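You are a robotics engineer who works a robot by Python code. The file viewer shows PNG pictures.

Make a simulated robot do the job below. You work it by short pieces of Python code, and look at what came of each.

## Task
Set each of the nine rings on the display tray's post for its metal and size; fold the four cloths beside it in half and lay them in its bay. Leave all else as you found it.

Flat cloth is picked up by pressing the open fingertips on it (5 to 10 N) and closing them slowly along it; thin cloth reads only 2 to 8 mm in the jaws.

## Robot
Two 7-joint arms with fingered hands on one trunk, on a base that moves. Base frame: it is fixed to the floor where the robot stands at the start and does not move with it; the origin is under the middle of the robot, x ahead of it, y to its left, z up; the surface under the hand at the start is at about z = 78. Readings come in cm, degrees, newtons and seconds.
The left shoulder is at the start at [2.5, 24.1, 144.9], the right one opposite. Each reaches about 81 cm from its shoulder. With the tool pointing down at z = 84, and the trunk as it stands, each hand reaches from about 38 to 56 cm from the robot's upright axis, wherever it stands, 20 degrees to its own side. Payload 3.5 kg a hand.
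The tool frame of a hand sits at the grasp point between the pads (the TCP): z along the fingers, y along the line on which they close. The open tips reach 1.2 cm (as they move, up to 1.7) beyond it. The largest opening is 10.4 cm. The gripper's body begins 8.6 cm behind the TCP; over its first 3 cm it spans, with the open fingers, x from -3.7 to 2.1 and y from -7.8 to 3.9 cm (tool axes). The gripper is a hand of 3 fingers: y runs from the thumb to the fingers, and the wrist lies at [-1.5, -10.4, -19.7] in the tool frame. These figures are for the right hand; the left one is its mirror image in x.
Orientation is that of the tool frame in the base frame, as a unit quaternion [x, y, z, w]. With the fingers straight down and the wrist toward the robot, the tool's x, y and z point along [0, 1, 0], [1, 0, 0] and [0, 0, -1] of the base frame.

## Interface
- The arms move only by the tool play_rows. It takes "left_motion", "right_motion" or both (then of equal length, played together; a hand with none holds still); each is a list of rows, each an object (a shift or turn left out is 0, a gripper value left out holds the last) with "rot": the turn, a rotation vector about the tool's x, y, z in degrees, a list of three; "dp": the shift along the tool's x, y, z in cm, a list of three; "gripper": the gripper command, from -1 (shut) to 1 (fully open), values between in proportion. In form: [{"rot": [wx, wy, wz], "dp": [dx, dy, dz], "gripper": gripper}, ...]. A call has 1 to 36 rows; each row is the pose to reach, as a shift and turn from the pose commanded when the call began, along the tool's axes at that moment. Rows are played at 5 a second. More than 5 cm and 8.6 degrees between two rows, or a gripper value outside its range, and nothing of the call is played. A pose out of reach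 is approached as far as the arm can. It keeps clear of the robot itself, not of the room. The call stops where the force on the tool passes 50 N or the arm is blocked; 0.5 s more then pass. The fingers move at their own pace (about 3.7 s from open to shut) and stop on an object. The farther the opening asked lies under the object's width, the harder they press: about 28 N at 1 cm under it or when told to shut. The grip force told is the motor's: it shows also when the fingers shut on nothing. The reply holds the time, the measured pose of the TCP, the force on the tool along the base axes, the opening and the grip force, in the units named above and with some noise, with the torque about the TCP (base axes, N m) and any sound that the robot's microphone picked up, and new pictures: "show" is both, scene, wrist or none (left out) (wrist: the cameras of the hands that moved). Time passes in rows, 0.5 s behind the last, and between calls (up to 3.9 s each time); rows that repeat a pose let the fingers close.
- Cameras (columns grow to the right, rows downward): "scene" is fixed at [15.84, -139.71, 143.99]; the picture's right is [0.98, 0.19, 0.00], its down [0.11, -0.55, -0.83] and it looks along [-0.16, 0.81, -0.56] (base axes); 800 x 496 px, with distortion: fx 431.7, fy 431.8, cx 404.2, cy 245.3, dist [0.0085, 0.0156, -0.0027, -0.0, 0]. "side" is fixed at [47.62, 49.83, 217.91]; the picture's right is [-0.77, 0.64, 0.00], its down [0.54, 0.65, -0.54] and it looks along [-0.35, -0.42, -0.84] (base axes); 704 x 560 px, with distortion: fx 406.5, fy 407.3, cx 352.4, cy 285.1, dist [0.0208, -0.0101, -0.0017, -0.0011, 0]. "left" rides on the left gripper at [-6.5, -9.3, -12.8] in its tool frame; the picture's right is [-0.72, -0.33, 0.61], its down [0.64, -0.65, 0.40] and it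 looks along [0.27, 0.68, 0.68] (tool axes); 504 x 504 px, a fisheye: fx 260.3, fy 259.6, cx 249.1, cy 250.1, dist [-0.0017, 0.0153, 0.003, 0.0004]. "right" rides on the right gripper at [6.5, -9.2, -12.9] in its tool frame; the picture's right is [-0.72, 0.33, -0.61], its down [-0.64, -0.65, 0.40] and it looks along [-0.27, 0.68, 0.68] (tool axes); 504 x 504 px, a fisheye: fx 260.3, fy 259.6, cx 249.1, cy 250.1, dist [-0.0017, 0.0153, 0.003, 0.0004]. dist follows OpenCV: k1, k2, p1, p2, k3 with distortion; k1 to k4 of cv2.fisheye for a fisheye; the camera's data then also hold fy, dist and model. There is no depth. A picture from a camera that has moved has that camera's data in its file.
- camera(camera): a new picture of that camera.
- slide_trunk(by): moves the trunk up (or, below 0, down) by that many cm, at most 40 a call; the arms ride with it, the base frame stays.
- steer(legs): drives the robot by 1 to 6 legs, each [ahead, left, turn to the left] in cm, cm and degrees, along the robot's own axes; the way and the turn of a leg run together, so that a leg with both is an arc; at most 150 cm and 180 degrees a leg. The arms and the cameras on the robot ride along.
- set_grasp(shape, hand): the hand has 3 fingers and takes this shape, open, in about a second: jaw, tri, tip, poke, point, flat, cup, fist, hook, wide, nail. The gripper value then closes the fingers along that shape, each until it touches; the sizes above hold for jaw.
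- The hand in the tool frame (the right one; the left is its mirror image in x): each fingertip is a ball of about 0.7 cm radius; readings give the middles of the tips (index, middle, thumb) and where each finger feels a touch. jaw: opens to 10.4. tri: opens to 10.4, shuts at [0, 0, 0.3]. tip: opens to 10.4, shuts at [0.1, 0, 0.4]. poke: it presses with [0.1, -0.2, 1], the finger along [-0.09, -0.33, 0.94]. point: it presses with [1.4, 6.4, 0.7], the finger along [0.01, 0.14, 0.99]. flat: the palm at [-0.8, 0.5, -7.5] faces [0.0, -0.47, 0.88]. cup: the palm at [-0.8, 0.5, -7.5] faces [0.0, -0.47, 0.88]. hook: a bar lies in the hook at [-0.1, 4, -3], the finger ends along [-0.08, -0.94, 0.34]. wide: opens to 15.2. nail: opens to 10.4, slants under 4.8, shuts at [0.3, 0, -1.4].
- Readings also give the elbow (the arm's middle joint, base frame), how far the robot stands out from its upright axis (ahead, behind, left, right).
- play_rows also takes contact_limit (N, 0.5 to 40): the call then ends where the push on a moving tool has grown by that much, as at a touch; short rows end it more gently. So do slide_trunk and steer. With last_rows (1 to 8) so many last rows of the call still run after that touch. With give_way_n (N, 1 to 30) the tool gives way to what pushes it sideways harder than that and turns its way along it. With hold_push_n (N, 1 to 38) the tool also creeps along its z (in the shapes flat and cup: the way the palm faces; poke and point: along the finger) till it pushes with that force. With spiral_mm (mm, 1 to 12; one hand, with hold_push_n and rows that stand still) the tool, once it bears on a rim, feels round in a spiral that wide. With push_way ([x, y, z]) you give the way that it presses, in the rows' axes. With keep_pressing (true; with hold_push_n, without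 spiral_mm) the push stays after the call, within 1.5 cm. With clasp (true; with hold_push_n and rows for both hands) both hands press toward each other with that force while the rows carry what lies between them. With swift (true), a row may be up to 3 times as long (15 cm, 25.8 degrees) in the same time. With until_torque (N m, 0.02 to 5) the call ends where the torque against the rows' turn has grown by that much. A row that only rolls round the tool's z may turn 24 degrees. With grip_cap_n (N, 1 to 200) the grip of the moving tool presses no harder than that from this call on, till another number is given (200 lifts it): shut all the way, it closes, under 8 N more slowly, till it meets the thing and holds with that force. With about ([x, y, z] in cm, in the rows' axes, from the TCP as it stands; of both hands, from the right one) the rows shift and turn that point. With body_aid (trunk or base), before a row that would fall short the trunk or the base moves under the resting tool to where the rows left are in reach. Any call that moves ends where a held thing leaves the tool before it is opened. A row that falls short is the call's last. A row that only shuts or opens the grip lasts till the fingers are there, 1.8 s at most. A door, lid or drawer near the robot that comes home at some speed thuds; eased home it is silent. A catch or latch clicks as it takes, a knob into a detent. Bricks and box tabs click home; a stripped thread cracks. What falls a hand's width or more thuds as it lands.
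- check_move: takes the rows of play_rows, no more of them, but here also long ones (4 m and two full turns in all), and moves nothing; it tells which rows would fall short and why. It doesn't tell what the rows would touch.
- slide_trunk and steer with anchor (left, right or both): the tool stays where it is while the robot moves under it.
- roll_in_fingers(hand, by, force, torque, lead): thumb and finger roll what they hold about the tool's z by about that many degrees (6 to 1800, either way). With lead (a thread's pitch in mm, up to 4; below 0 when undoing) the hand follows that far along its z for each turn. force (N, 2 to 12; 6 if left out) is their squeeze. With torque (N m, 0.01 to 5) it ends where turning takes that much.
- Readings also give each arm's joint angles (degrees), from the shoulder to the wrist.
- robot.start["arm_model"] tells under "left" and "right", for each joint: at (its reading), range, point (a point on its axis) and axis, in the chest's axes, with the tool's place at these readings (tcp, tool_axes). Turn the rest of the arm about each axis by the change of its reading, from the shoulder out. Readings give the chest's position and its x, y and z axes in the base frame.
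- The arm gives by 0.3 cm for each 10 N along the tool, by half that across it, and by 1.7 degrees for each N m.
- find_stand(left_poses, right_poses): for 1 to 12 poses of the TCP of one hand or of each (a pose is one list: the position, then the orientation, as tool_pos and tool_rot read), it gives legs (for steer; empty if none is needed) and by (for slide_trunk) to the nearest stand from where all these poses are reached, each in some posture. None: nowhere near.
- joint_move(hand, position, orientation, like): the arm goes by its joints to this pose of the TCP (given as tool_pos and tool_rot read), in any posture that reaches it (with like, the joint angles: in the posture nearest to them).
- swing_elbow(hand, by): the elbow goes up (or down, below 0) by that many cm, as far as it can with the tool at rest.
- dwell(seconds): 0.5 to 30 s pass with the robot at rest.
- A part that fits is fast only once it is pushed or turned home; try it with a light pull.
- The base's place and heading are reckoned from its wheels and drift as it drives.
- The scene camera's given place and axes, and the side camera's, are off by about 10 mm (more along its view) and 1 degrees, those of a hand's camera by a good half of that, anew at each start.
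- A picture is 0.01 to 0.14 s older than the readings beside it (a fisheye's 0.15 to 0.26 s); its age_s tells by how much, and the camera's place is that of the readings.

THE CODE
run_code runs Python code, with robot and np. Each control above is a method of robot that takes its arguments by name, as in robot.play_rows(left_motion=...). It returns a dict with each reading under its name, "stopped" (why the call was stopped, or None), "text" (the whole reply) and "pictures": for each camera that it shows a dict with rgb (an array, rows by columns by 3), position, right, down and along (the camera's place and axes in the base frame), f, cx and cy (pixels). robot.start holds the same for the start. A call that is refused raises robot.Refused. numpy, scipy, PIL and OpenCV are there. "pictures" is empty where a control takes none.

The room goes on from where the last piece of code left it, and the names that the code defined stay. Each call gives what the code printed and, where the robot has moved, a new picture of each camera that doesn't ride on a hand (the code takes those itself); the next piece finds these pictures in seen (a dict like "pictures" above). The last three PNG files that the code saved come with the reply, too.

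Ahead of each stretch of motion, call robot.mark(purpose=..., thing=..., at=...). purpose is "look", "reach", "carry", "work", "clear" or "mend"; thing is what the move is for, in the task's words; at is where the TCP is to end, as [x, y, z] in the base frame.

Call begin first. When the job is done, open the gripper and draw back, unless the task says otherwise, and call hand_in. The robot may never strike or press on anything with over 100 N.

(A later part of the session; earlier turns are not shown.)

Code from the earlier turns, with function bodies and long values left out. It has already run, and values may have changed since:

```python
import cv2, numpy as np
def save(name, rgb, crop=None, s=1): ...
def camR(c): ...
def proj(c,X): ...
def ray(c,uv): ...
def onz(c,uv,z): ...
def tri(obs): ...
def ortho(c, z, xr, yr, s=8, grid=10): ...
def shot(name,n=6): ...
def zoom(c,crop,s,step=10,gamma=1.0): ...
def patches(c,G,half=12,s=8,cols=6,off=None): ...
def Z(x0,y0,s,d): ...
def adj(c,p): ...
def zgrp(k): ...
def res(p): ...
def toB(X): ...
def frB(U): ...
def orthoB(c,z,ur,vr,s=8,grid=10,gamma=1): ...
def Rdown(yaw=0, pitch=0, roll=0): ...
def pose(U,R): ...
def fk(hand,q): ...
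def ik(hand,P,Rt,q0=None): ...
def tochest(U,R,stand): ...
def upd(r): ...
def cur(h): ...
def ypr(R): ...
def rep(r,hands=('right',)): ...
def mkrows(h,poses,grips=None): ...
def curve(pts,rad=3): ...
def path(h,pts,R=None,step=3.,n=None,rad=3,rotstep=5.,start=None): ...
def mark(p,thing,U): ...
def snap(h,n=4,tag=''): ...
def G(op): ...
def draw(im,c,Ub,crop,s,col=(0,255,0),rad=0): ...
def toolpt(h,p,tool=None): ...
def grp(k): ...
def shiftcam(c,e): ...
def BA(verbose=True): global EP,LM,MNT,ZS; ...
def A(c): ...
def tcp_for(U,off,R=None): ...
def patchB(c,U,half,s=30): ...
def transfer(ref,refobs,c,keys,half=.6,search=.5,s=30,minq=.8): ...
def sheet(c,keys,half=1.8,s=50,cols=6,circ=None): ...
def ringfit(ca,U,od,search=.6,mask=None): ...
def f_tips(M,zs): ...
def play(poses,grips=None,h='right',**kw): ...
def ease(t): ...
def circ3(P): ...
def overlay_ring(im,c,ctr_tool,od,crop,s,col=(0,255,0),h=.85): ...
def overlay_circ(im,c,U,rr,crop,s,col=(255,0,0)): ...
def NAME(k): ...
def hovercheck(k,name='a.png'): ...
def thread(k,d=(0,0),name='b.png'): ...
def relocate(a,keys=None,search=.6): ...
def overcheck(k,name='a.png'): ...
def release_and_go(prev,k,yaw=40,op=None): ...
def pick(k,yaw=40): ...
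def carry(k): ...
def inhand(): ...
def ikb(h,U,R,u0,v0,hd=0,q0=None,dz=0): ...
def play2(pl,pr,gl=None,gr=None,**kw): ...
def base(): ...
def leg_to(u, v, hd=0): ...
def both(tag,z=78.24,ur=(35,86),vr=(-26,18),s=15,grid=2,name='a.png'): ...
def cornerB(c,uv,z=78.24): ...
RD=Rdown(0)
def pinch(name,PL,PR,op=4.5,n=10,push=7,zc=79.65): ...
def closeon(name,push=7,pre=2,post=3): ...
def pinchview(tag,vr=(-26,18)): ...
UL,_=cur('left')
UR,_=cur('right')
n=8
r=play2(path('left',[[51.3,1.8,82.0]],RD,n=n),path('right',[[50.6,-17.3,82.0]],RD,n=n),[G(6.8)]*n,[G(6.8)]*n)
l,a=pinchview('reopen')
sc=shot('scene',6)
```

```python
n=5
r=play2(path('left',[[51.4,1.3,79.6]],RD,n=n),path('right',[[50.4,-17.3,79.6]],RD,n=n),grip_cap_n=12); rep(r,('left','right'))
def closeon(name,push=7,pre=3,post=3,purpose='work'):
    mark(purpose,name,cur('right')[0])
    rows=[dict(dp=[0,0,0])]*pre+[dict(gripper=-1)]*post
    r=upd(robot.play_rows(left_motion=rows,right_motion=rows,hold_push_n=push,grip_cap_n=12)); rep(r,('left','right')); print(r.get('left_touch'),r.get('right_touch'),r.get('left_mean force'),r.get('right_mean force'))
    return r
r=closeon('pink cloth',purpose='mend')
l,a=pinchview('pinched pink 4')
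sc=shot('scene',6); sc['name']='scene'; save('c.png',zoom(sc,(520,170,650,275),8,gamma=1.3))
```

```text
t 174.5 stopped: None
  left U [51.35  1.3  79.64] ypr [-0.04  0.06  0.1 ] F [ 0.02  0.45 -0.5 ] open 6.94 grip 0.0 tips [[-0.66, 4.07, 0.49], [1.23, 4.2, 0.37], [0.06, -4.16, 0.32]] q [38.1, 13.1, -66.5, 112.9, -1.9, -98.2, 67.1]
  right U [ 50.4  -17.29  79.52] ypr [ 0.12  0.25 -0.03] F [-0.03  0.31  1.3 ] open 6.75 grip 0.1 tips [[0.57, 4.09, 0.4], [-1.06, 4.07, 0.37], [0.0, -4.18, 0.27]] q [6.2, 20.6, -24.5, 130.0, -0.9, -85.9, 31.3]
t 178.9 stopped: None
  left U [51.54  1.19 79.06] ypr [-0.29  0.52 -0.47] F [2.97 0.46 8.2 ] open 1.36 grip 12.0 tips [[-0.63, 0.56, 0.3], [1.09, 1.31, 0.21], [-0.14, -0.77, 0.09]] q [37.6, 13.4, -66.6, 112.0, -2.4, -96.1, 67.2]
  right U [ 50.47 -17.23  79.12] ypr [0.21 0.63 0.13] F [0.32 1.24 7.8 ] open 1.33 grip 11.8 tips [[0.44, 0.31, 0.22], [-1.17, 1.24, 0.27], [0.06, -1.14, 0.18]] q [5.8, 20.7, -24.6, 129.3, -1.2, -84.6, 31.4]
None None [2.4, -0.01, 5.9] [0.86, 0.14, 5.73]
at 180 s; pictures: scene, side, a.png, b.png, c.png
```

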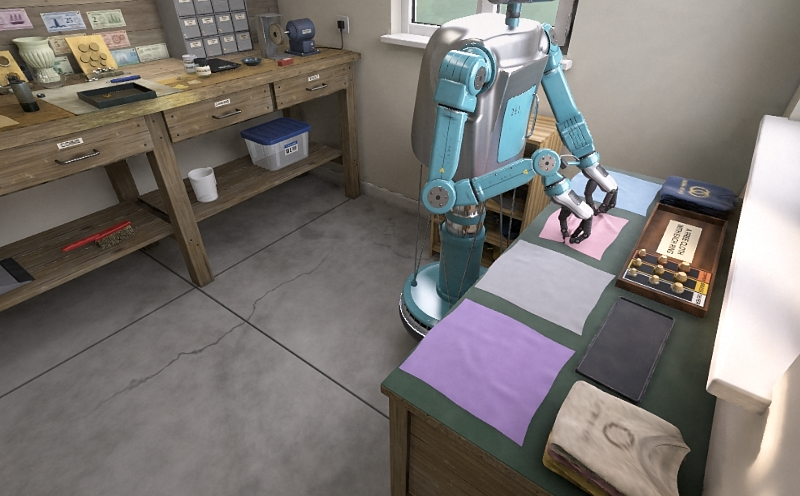

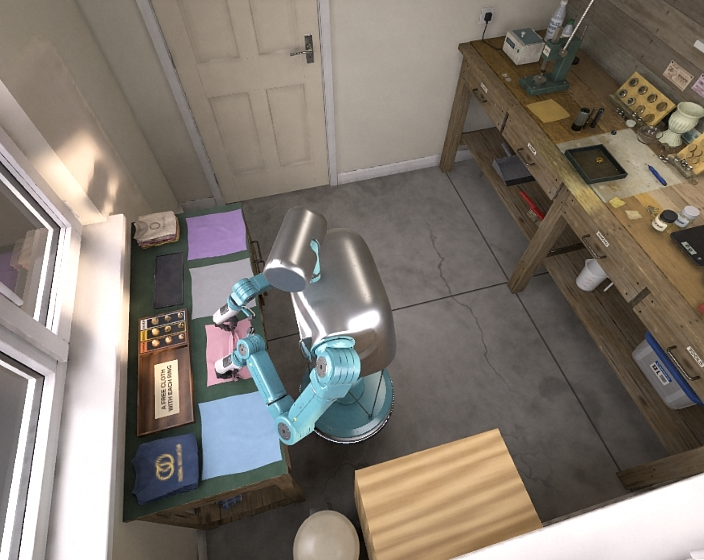

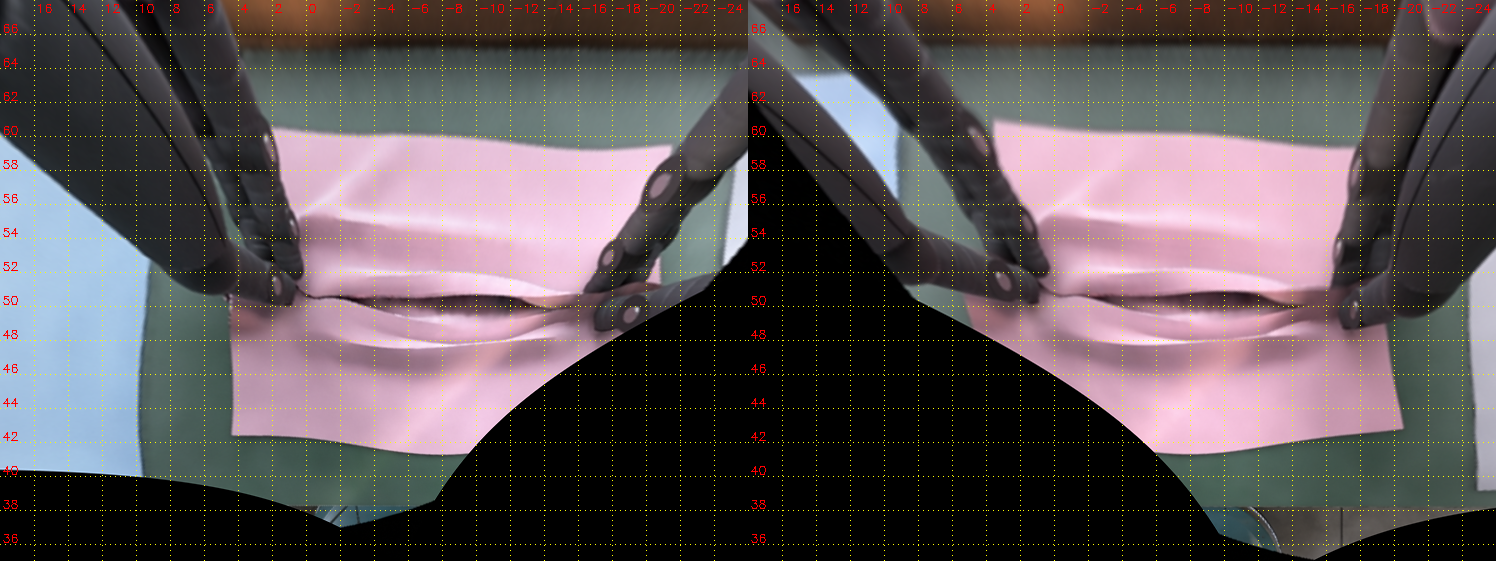

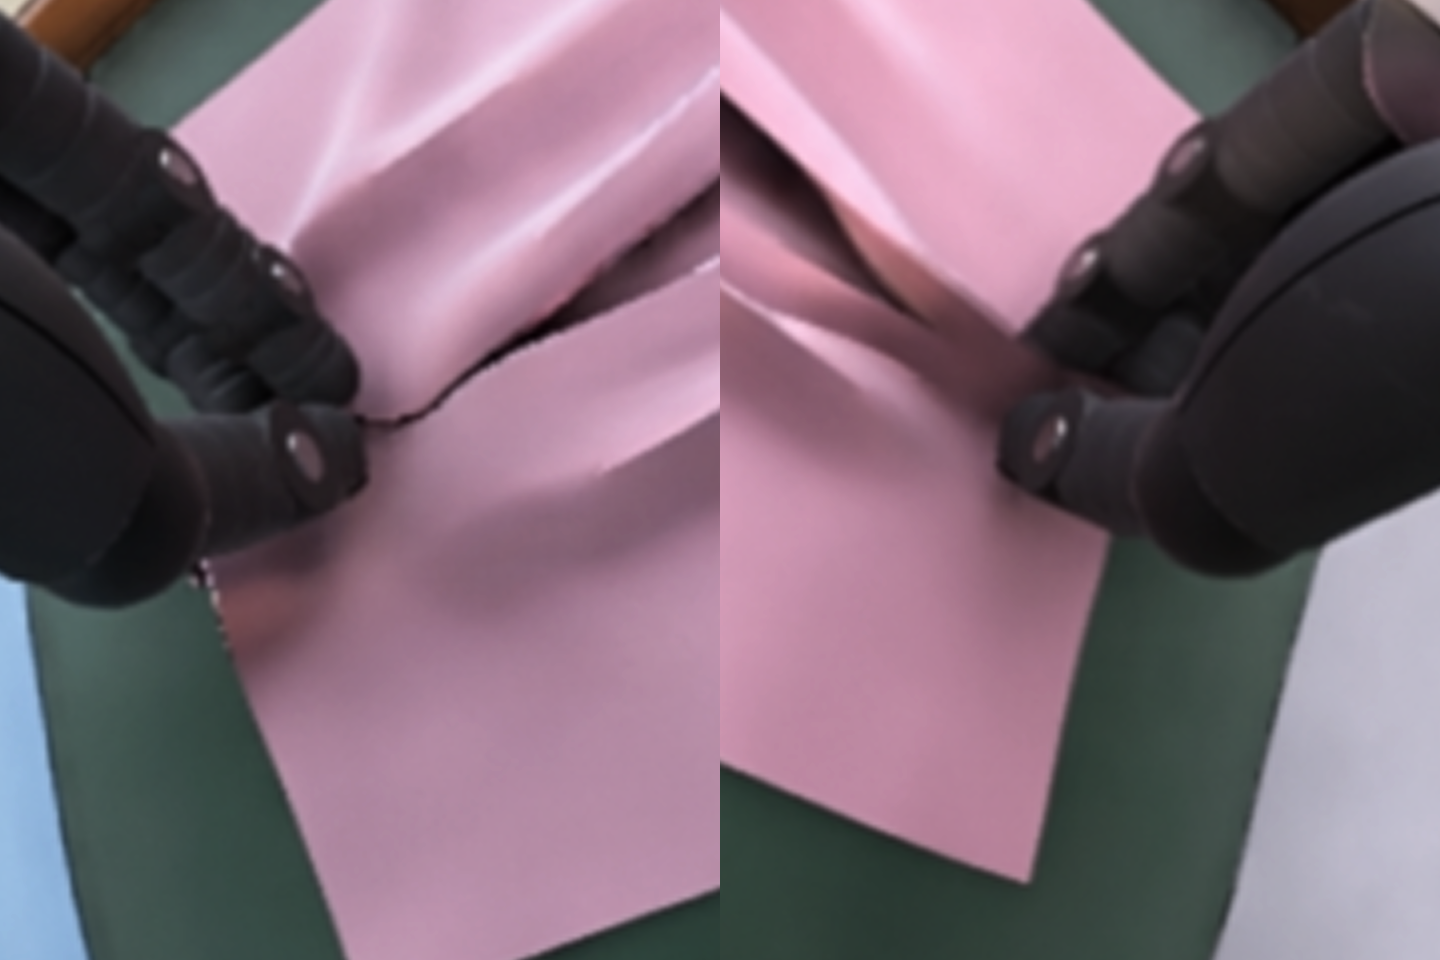

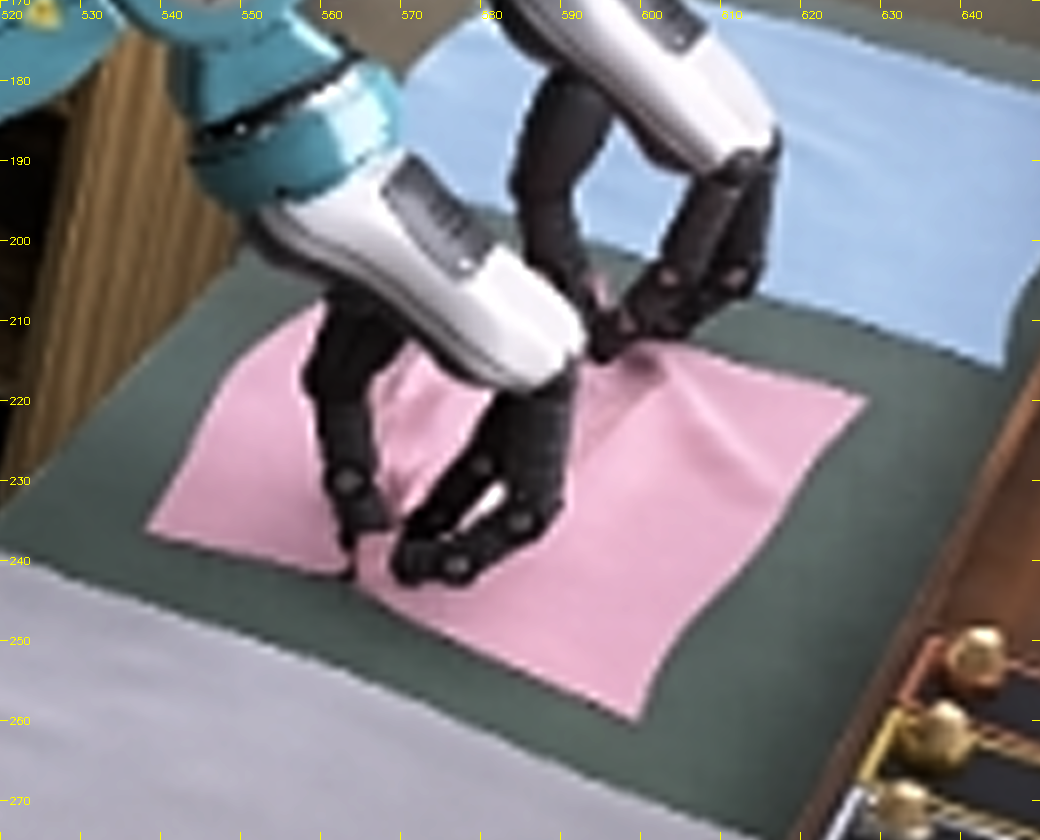

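```python
UL,_=cur('left'); UR,_=cur('right')
mark('work','pink cloth',[53,UR[1],91])
n=7
r=play2(path('left',[[UL[0]-.2,UL[1],83.2]],RD,n=n),path('right',[[UR[0]+.2,UR[1],83.2]],RD,n=n)); rep(r,('left','right')); print(r.get('left_touch'),r.get('right_touch'))
a=snap('right',tag='lift1'); l=snap('left',tag='lift1'); save('b.png',np.hstack([l['rgb'],a['rgb']]),s=1.7)
sc=shot('scene',6); sc['name']='scene'; save('c.png',zoom(sc,(520,170,650,275),8,gamma=1.3))
```

```text
t 181.6 stopped: None
  left U [51.17  1.26 82.8 ] ypr [ 0.22 -0.36  0.5 ] F [ 0.33  0.48 -1.  ] open 0.31 grip 12.0 tips [[-0.69, 0.13, 0.36], [1.11, 0.71, 0.27], [0.1, -0.67, 0.09]] q [39.9, 11.3, -64.3, 116.4, -0.3, -104.6, 64.9]
  right U [ 50.6  -17.25  82.89] ypr [-0.45 -0.19 -0.29] F [-0.01 -0.22  0.8 ] open 0.0 grip 12.4 tips [[0.75, 0.1, 0.38], [-1.1, 0.56, 0.2], [-0.14, -0.94, 0.34]] q [10.3, 19.2, -23.8, 133.8, 0.6, -94.5, 30.2]
None None
at 182 s; pictures: scene, side, b.png, c.png
```

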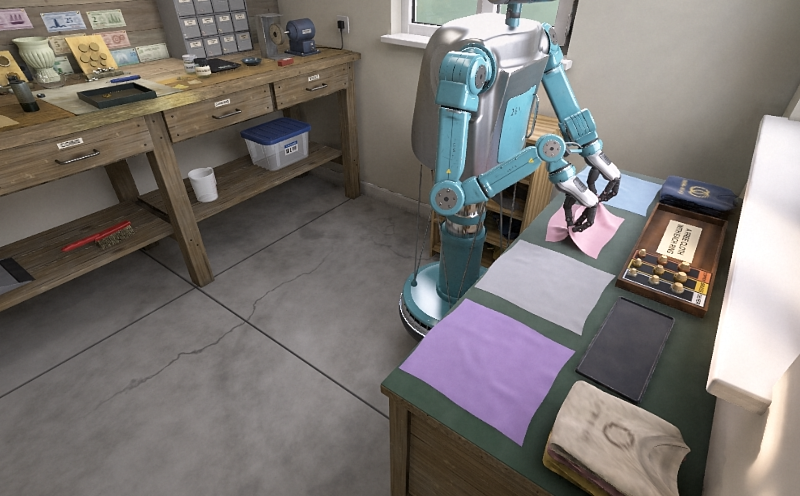

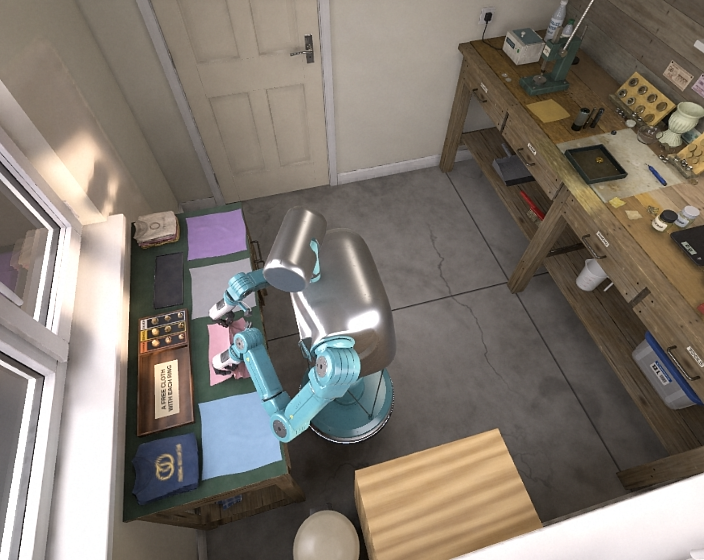

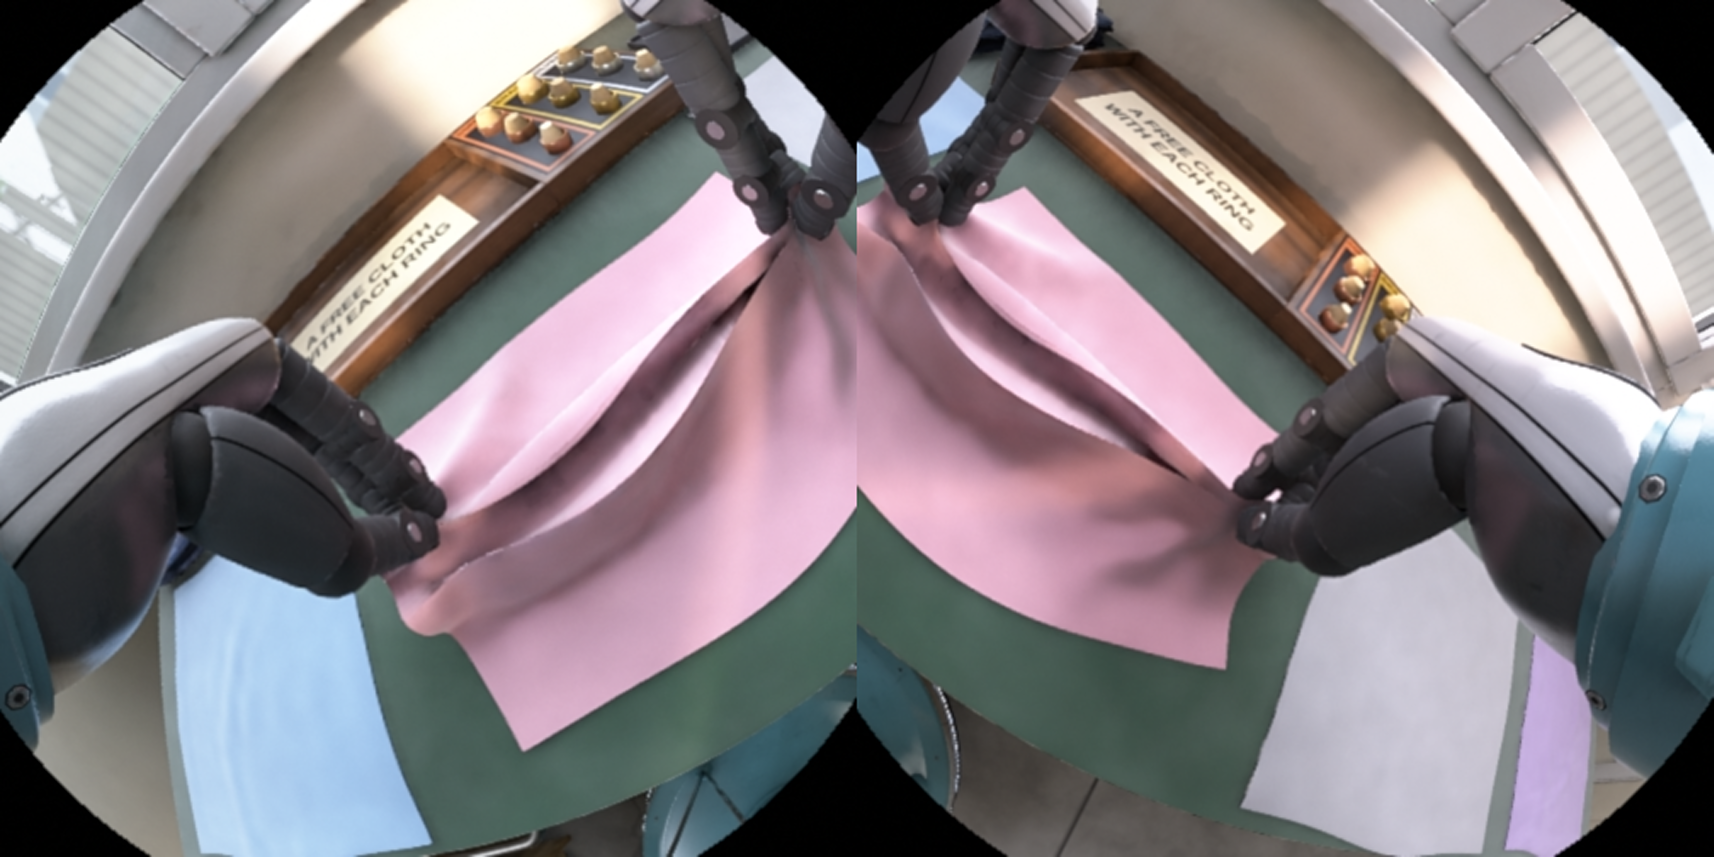

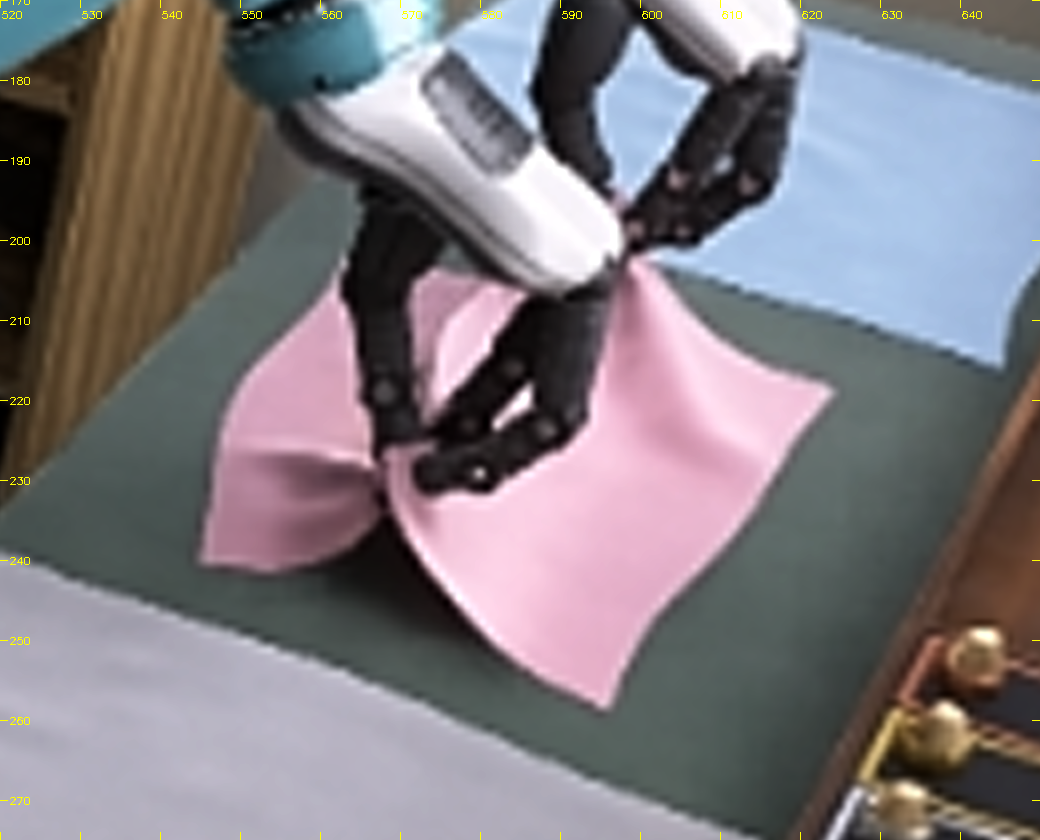

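```python
UL,_=cur('left'); UR,_=cur('right')
Rb=Rdown(0,-10)
print(robot.check_move(left_motion=mkrows('left',[(np.array([51.5,1.2,82.9]),Rb),(np.array([51.5,1.2,80.4]),Rb),(np.array([57,1.2,80.4]),Rb),(np.array([50,1.2,80.4]),Rdown(0,10)),(np.array([45,1.2,80.4]),Rdown(0,10))]),
  right_motion=mkrows('right',[(np.array([51,-17.3,82.9]),Rb),(np.array([51,-17.3,80.4]),Rb),(np.array([57,-17.3,80.4]),Rb),(np.array([50,-17.3,80.4]),Rdown(0,10)),(np.array([45,-17.3,80.4]),Rdown(0,10))]))['text'])
mark('mend','pink cloth',[51,-17.3,83])
n=10
pl_=[(UL,RD)]*3+path('left',[[51.4,1.2,83.]],Rb,n=n-3); pr_=[(UR,RD)]*3+path('right',[[50.8,-17.3,83.]],Rb,n=n-3)
r=play2(pl_,pr_,[1]*n,[1]*n); rep(r,('left','right'))
l,a=pinchview('released')
sc=shot('scene',6); sc['name']='scene'; save('c.png',zoom(sc,(520,170,650,275),8,gamma=1.3))
```

```text
left hand would fall short: row 5 (row 5: the arm would meet the robot's body; short by 0.9 cm and 0.0 degrees; the last pose is in reach with the trunk moved by 5.0 cm; with body_aid the robot looks for a place from which the rows are in reach)
left fingertips at the last pose, as now bent (base frame): [[41.5, -18.0, 80.0], [42.7, -16.7, 80.3], [41.0, -17.0, 80.2]]
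right fingertips at the last pose, as now bent (base frame): [[34.4, -33.6, 80.1], [34.0, -35.5, 80.3], [33.1, -33.9, 80.1]]
t 183.9 stopped: None
  left U [51.44  1.17 82.9 ] ypr [ -0.15 -10.12  -0.03] F [-0.21  0.23 -0.5 ] open 9.62 grip 0.0 tips [[-0.6, 5.76, 0.32], [1.13, 5.96, 0.37], [-0.11, -5.94, 0.08]] q [44.5, 10.5, -60.9, 111.6, 13.4, -106.4, 64.7]
  right U [ 50.82 -17.29  82.99] ypr [ 0.12 -9.9   0.13] F [ 0.26 -0.1   1.2 ] open 9.76 grip 0.0 tips [[0.59, 5.7, 0.38], [-1.26, 5.91, 0.43], [0.05, -5.95, 0.15]] q [17.5, 16.6, -21.6, 128.4, 8.4, -104.9, 27.7]
at 187 s; pictures: scene, side, a.png, b.png, c.png
```

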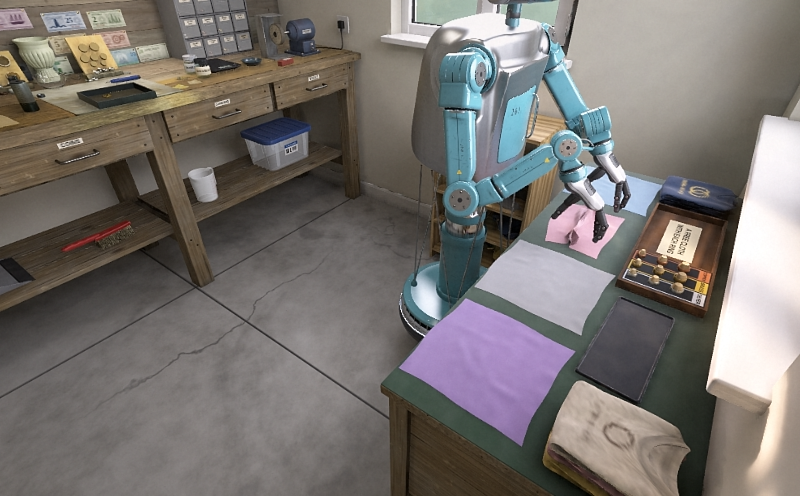

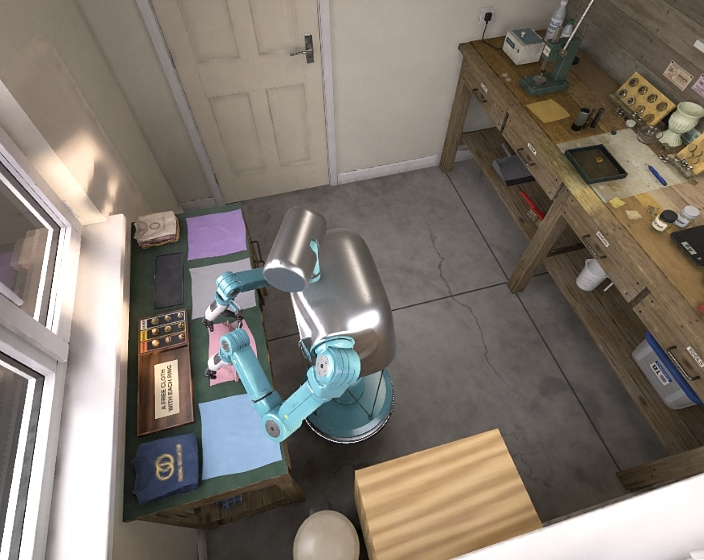

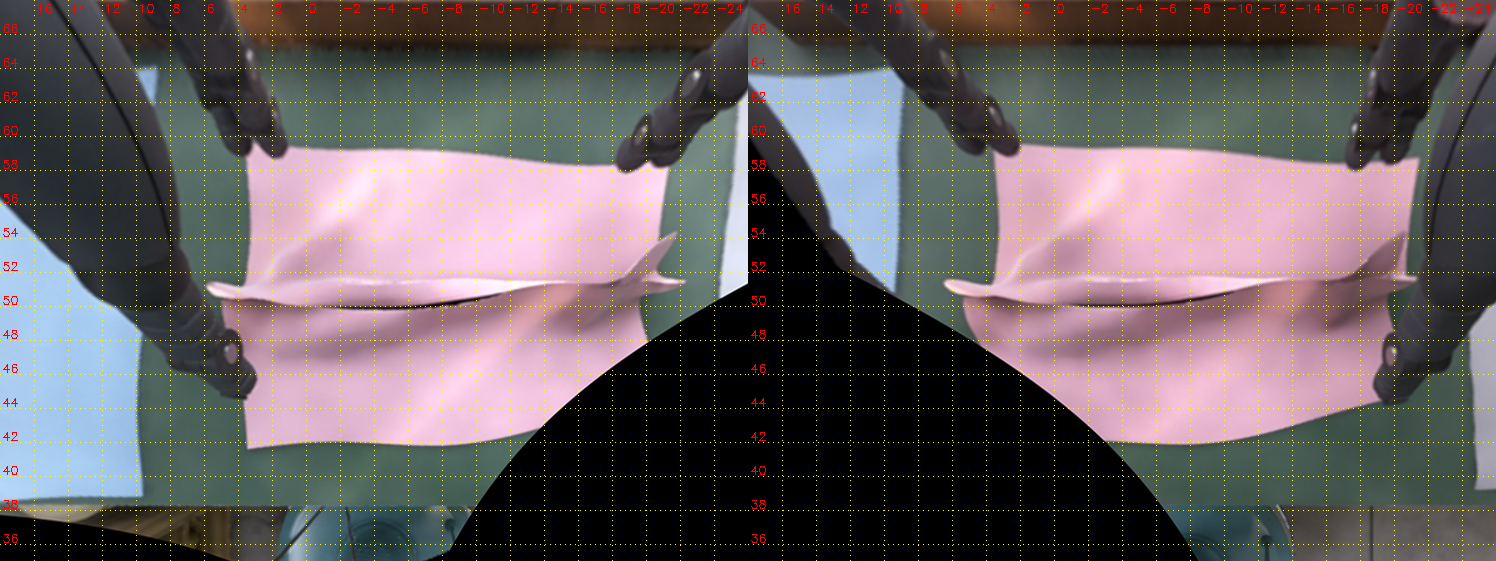

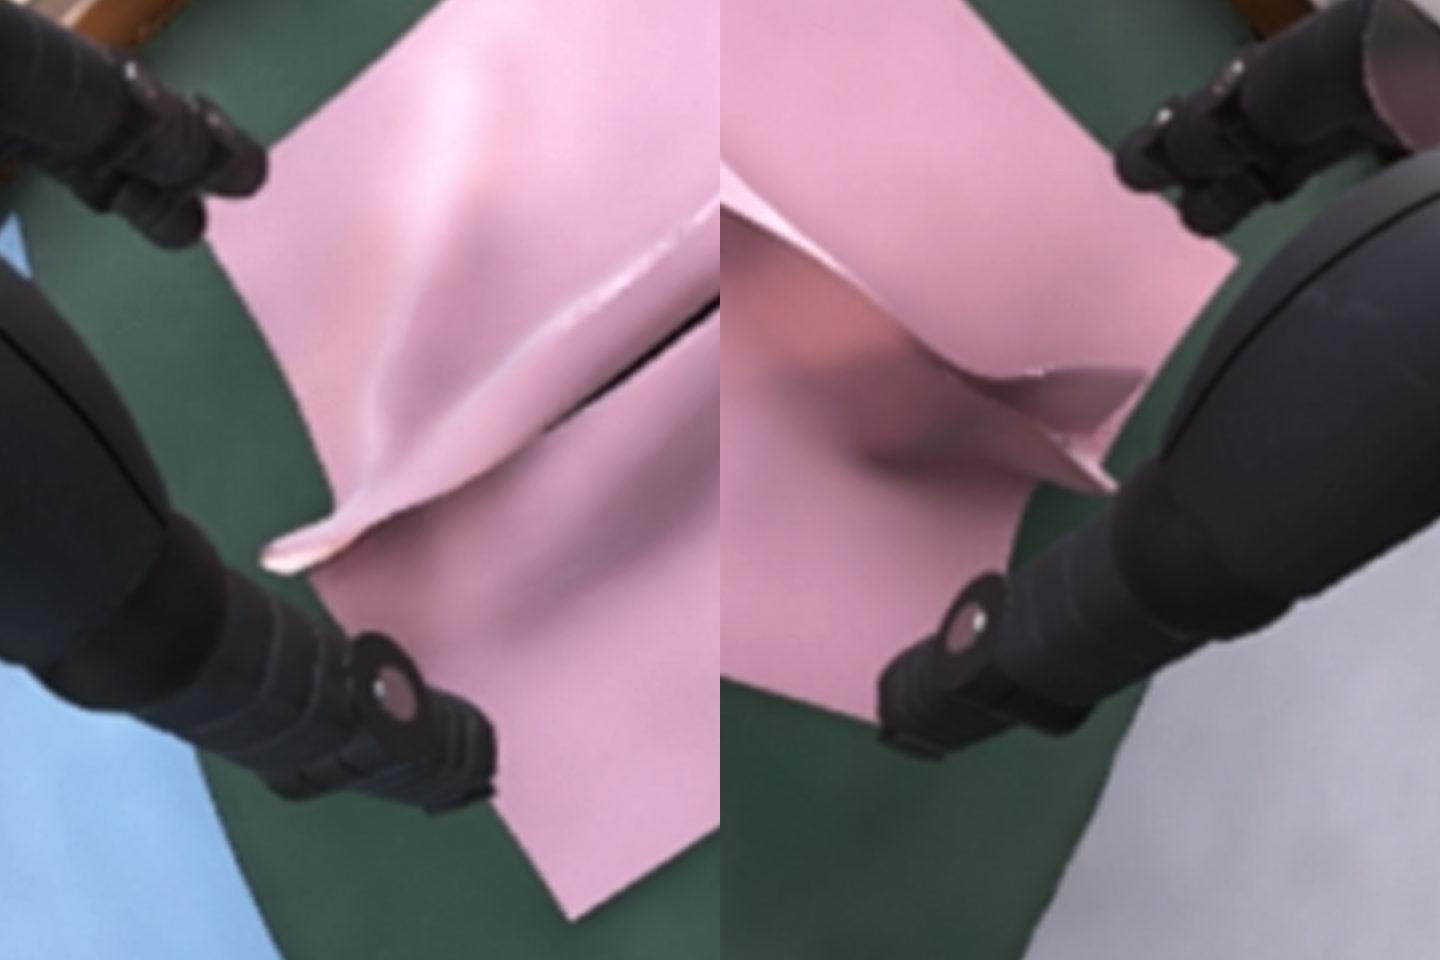

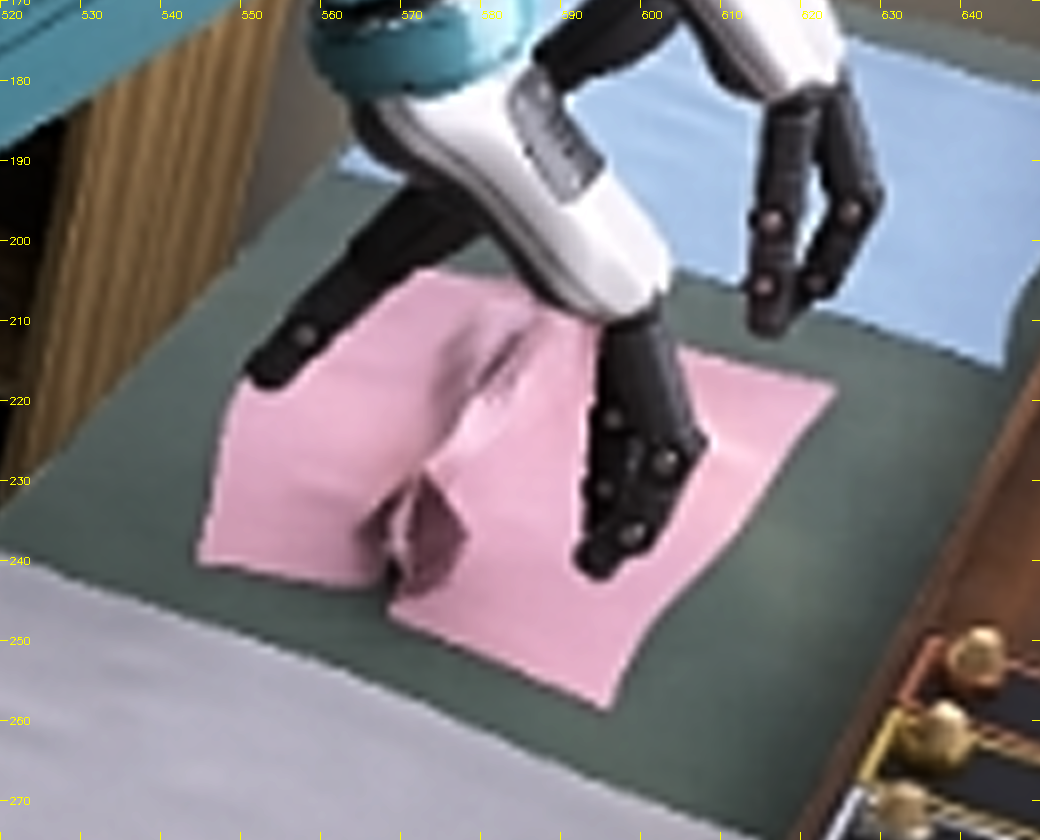

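```python
mark('mend','pink cloth',[56.4,-17.8,80.3])
n=5
r=play2(path('left',[[51.9,.9,80.55]],Rb,n=n),path('right',[[51.0,-17.8,80.55]],Rb,n=n)); rep(r,('left','right'))
def stroke(dl,dr,n=8,push=3.5,pre=2):
    UL,RL=cur('left'); UR,RR=cur('right')
    pl_=[(UL,RL)]*pre+path('left',[UL+dl],n=n); pr_=[(UR,RR)]*pre+path('right',[UR+dr],n=n)
    r=play2(pl_,pr_,hold_push_n=push,push_way=[float(x) for x in RR.T@[0,0,-1]]); rep(r,('left','right')); return r
r=stroke(np.array([4.6,0,0]),np.array([5.6,0,0]))
l,a=pinchview('stroke1')
sc=shot('scene',6); sc['name']='scene'; save('c.png',zoom(sc,(520,170,650,275),8,gamma=1.3))
```

```text
t 188.2 stopped: None
  left U [51.9   0.95 80.58] ypr [ -0.15 -10.02  -0.09] F [0.08 0.8  0.1 ] open 9.62 grip 0.1 tips [[-0.6, 5.76, 0.32], [1.13, 5.96, 0.37], [-0.11, -5.94, 0.08]] q [45.8, 12.0, -64.9, 108.1, 14.6, -101.2, 67.7]
  right U [ 51.01 -17.84  80.55] ypr [ -0.   -10.25  -0.21] F [-0.23 -0.21  1.5 ] open 9.76 grip 0.1 tips [[0.61, 5.68, 0.33], [-1.26, 5.91, 0.43], [0.05, -5.95, 0.15]] q [15.2, 17.5, -21.4, 125.3, 8.0, -99.8, 27.3]
t 190.9 stopped: None
  left U [56.42  0.88 80.17] ypr [-0.06 -9.77 -0.11] F [-2.19  1.21  2.6 ] open 9.64 grip 0.0 tips [[-0.6, 5.76, 0.32], [1.04, 6.2, 0.28], [-0.11, -5.94, 0.08]] q [49.0, 10.2, -62.4, 98.5, 16.3, -95.4, 63.5]
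  right U [ 56.58 -17.81  80.24] ypr [  0.   -10.09  -0.17] F [-0.43 -0.74  3.3 ] open 9.76 grip 0.1 tips [[0.61, 5.68, 0.33], [-1.13, 5.85, 0.35], [0.05, -5.95, 0.15]] q [23.6, 15.1, -21.2, 113.0, 9.4, -96.2, 24.8]
at 194 s; pictures: scene, side, a.png, b.png, c.png
```

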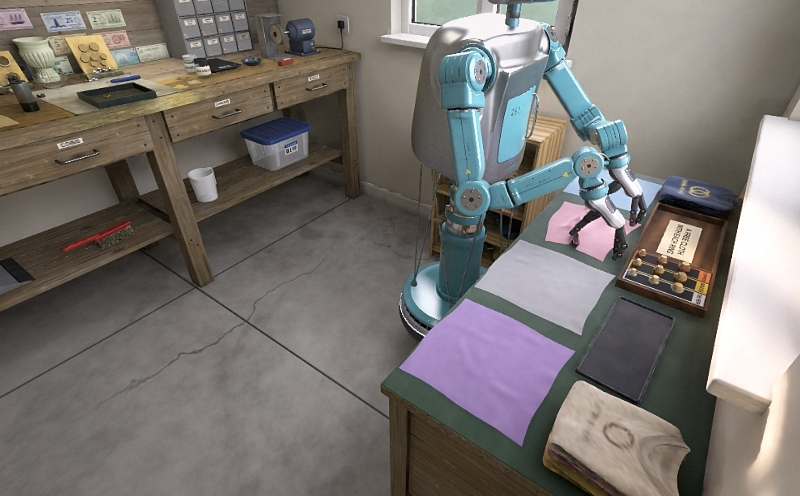

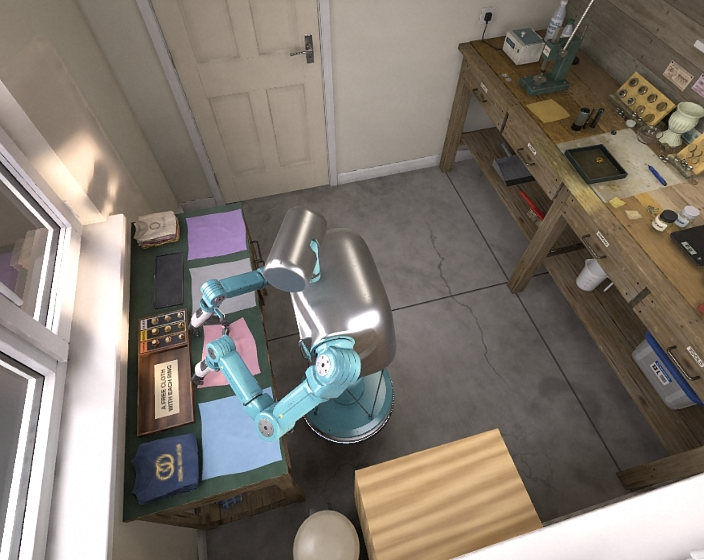

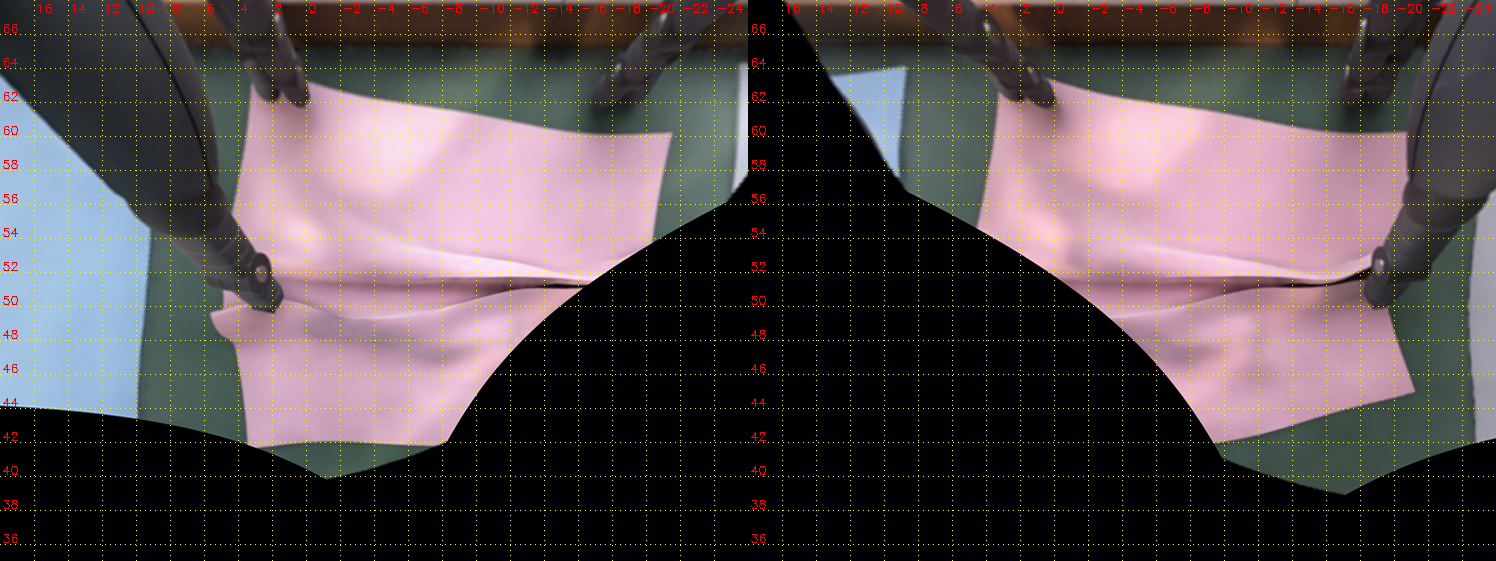

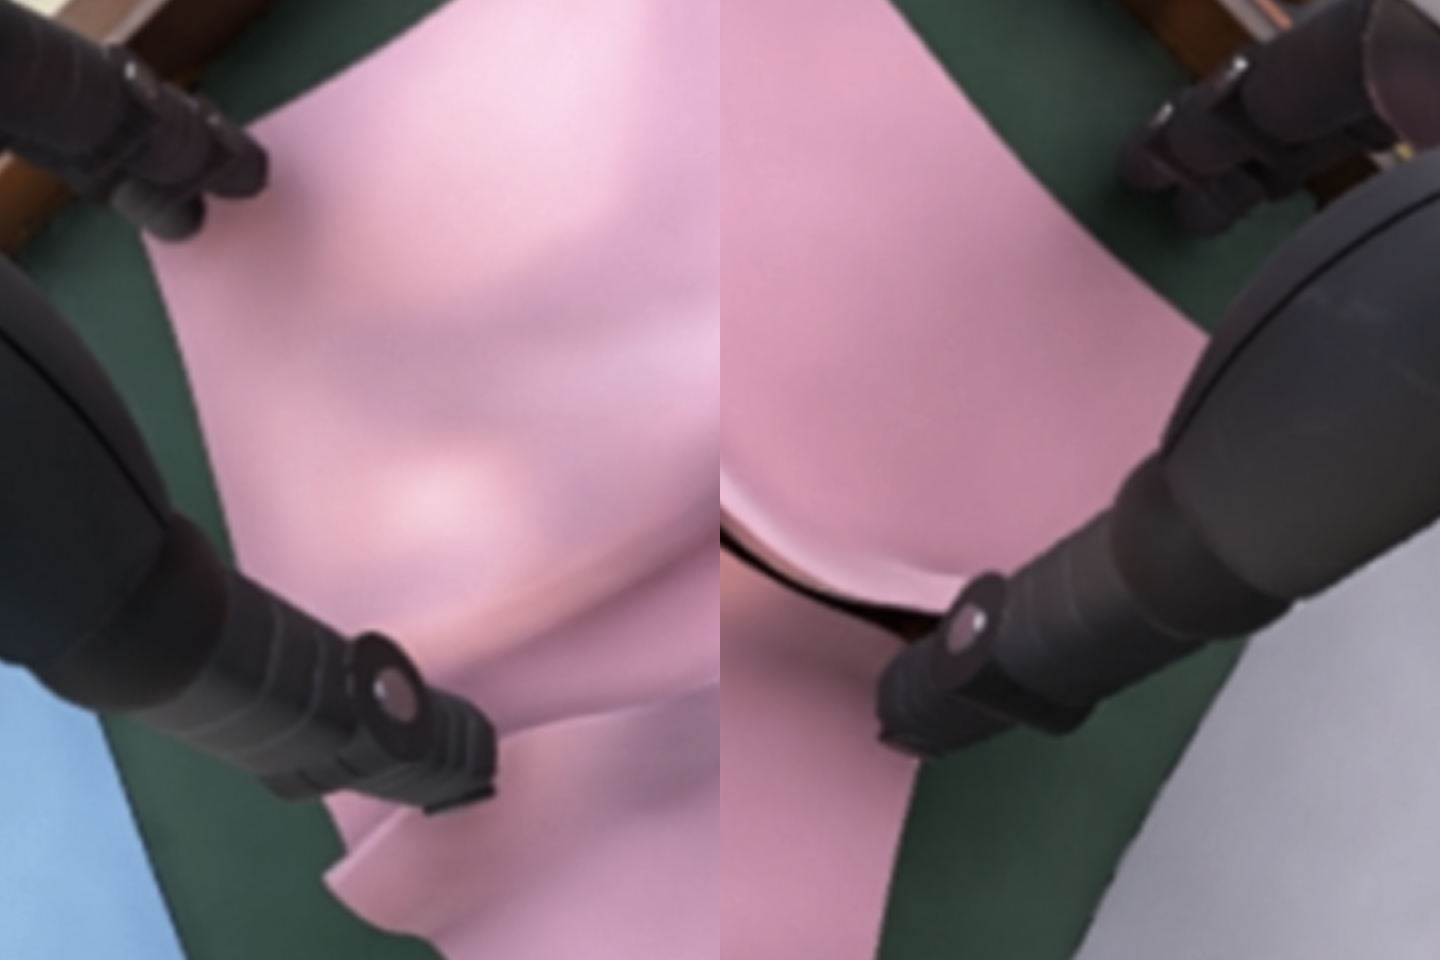

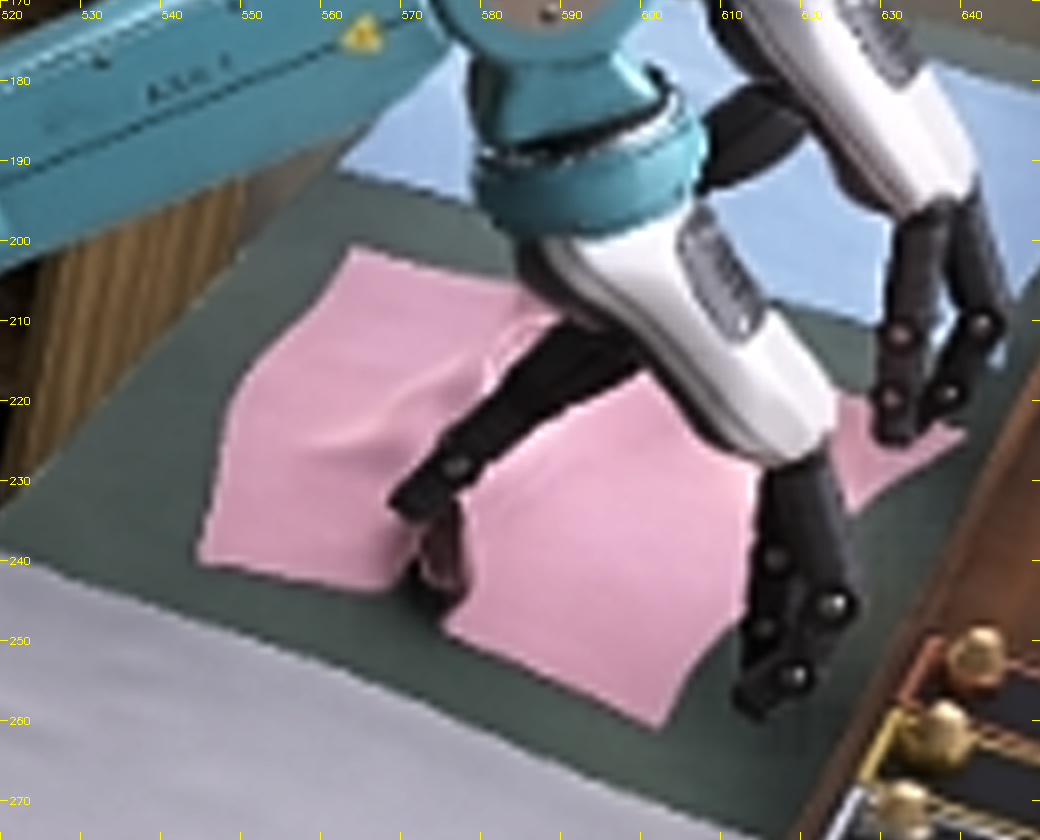

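```python
Rf=Rdown(0,8); Rb2=Rdown(0,-13)
UL,_=cur('left'); UR,_=cur('right')
mark('mend','pink cloth',[56.5,-18,80.5])
n=9
pl_=path('left',[UL+[0,0,2.2],[49.5,1.2,82.6],[49.5,1.2,80.3]],Rf,n=n,rad=1.5); pr_=path('right',[UR+[0,0,2.2],[52.7,-18,82.6],[52.7,-18,80.85]],Rb2,n=n,rad=1.5)
print(robot.check_move(left_motion=mkrows('left',pl_+[(np.array([46.5,1.2,80.1]),Rf)]),right_motion=mkrows('right',pr_+[(np.array([56.7,-18,80.6]),Rb2)]))['text'][:300])
r=play2(pl_,pr_); rep(r,('left','right'))
def stroke(dl,dr,n=8,push=6,pre=3):
    UL,RL=cur('left'); UR,RR=cur('right'); kw={}
    if dl is not None: kw['left_motion']=mkrows('left',[(UL,RL)]*pre+path('left',[UL+dl],n=n))
    if dr is not None: kw['right_motion']=mkrows('right',[(UR,RR)]*pre+path('right',[UR+dr],n=n))
    r=upd(robot.play_rows(hold_push_n=push,**kw)); rep(r,('left','right')); return r
r=stroke(np.array([-3.0,0,0]),np.array([4.0,0,0]))
l,a=pinchview('stroke2')
sc=shot('scene',6); sc['name']='scene'; save('c.png',zoom(sc,(520,170,650,275),8,gamma=1.3))
```

```text
every row is in reach
left fingertips at the last pose, as now bent (base frame): [[47.9, -20.9, 80.5], [48.9, -19.4, 80.5], [37.7, -15.6, 79.2]]
right fingertips at the last pose, as now bent (base frame): [[49.6, -41.4, 78.9], [49.1, -43.0, 78.8], [39.1, -37.3, 81.7]]
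t 196.2 stopped: None
  left U [49.55  1.23 80.25] ypr [0.14 7.7  0.06] F [ 0.38  0.61 -0.4 ] open 9.61 grip 0.1 tips [[-0.6, 5.76, 0.32], [1.07, 5.91, 0.33], [-0.07, -5.84, 0.1]] q [40.8, 16.0, -77.3, 118.1, -9.0, -100.0, 76.3]
  right U [ 52.66 -18.01  80.75] ypr [  0.09 -13.03   0.37] F [ 0.49 -0.11  1.5 ] open 9.76 grip 0.1 tips [[0.61, 5.68, 0.33], [-1.13, 5.85, 0.35], [0.05, -5.95, 0.15]] q [19.5, 16.2, -20.2, 120.4, 10.8, -101.8, 25.8]
t 199.1 stopped: None
  left U [46.92  1.26 79.75] ypr [0.14 7.54 0.03] F [5.66 2.54 9.5 ] open 8.91 grip 0.0 tips [[-0.6, 5.76, 0.32], [1.07, 5.91, 0.33], [-0.13, -4.59, 0.29]] q [37.8, 16.1, -79.2, 120.7, -12.3, -102.0, 77.1]
  right U [ 56.45 -17.96  80.51] ypr [ -0.12 -12.36  -0.09] F [-5.59  0.01 10.  ] open 9.76 grip 0.1 tips [[0.61, 5.68, 0.33], [-1.12, 6.24, 0.32], [0.05, -5.95, 0.15]] q [25.1, 14.7, -20.6, 111.8, 10.8, -98.7, 24.2]
at 202 s; pictures: scene, side, a.png, b.png, c.png
```

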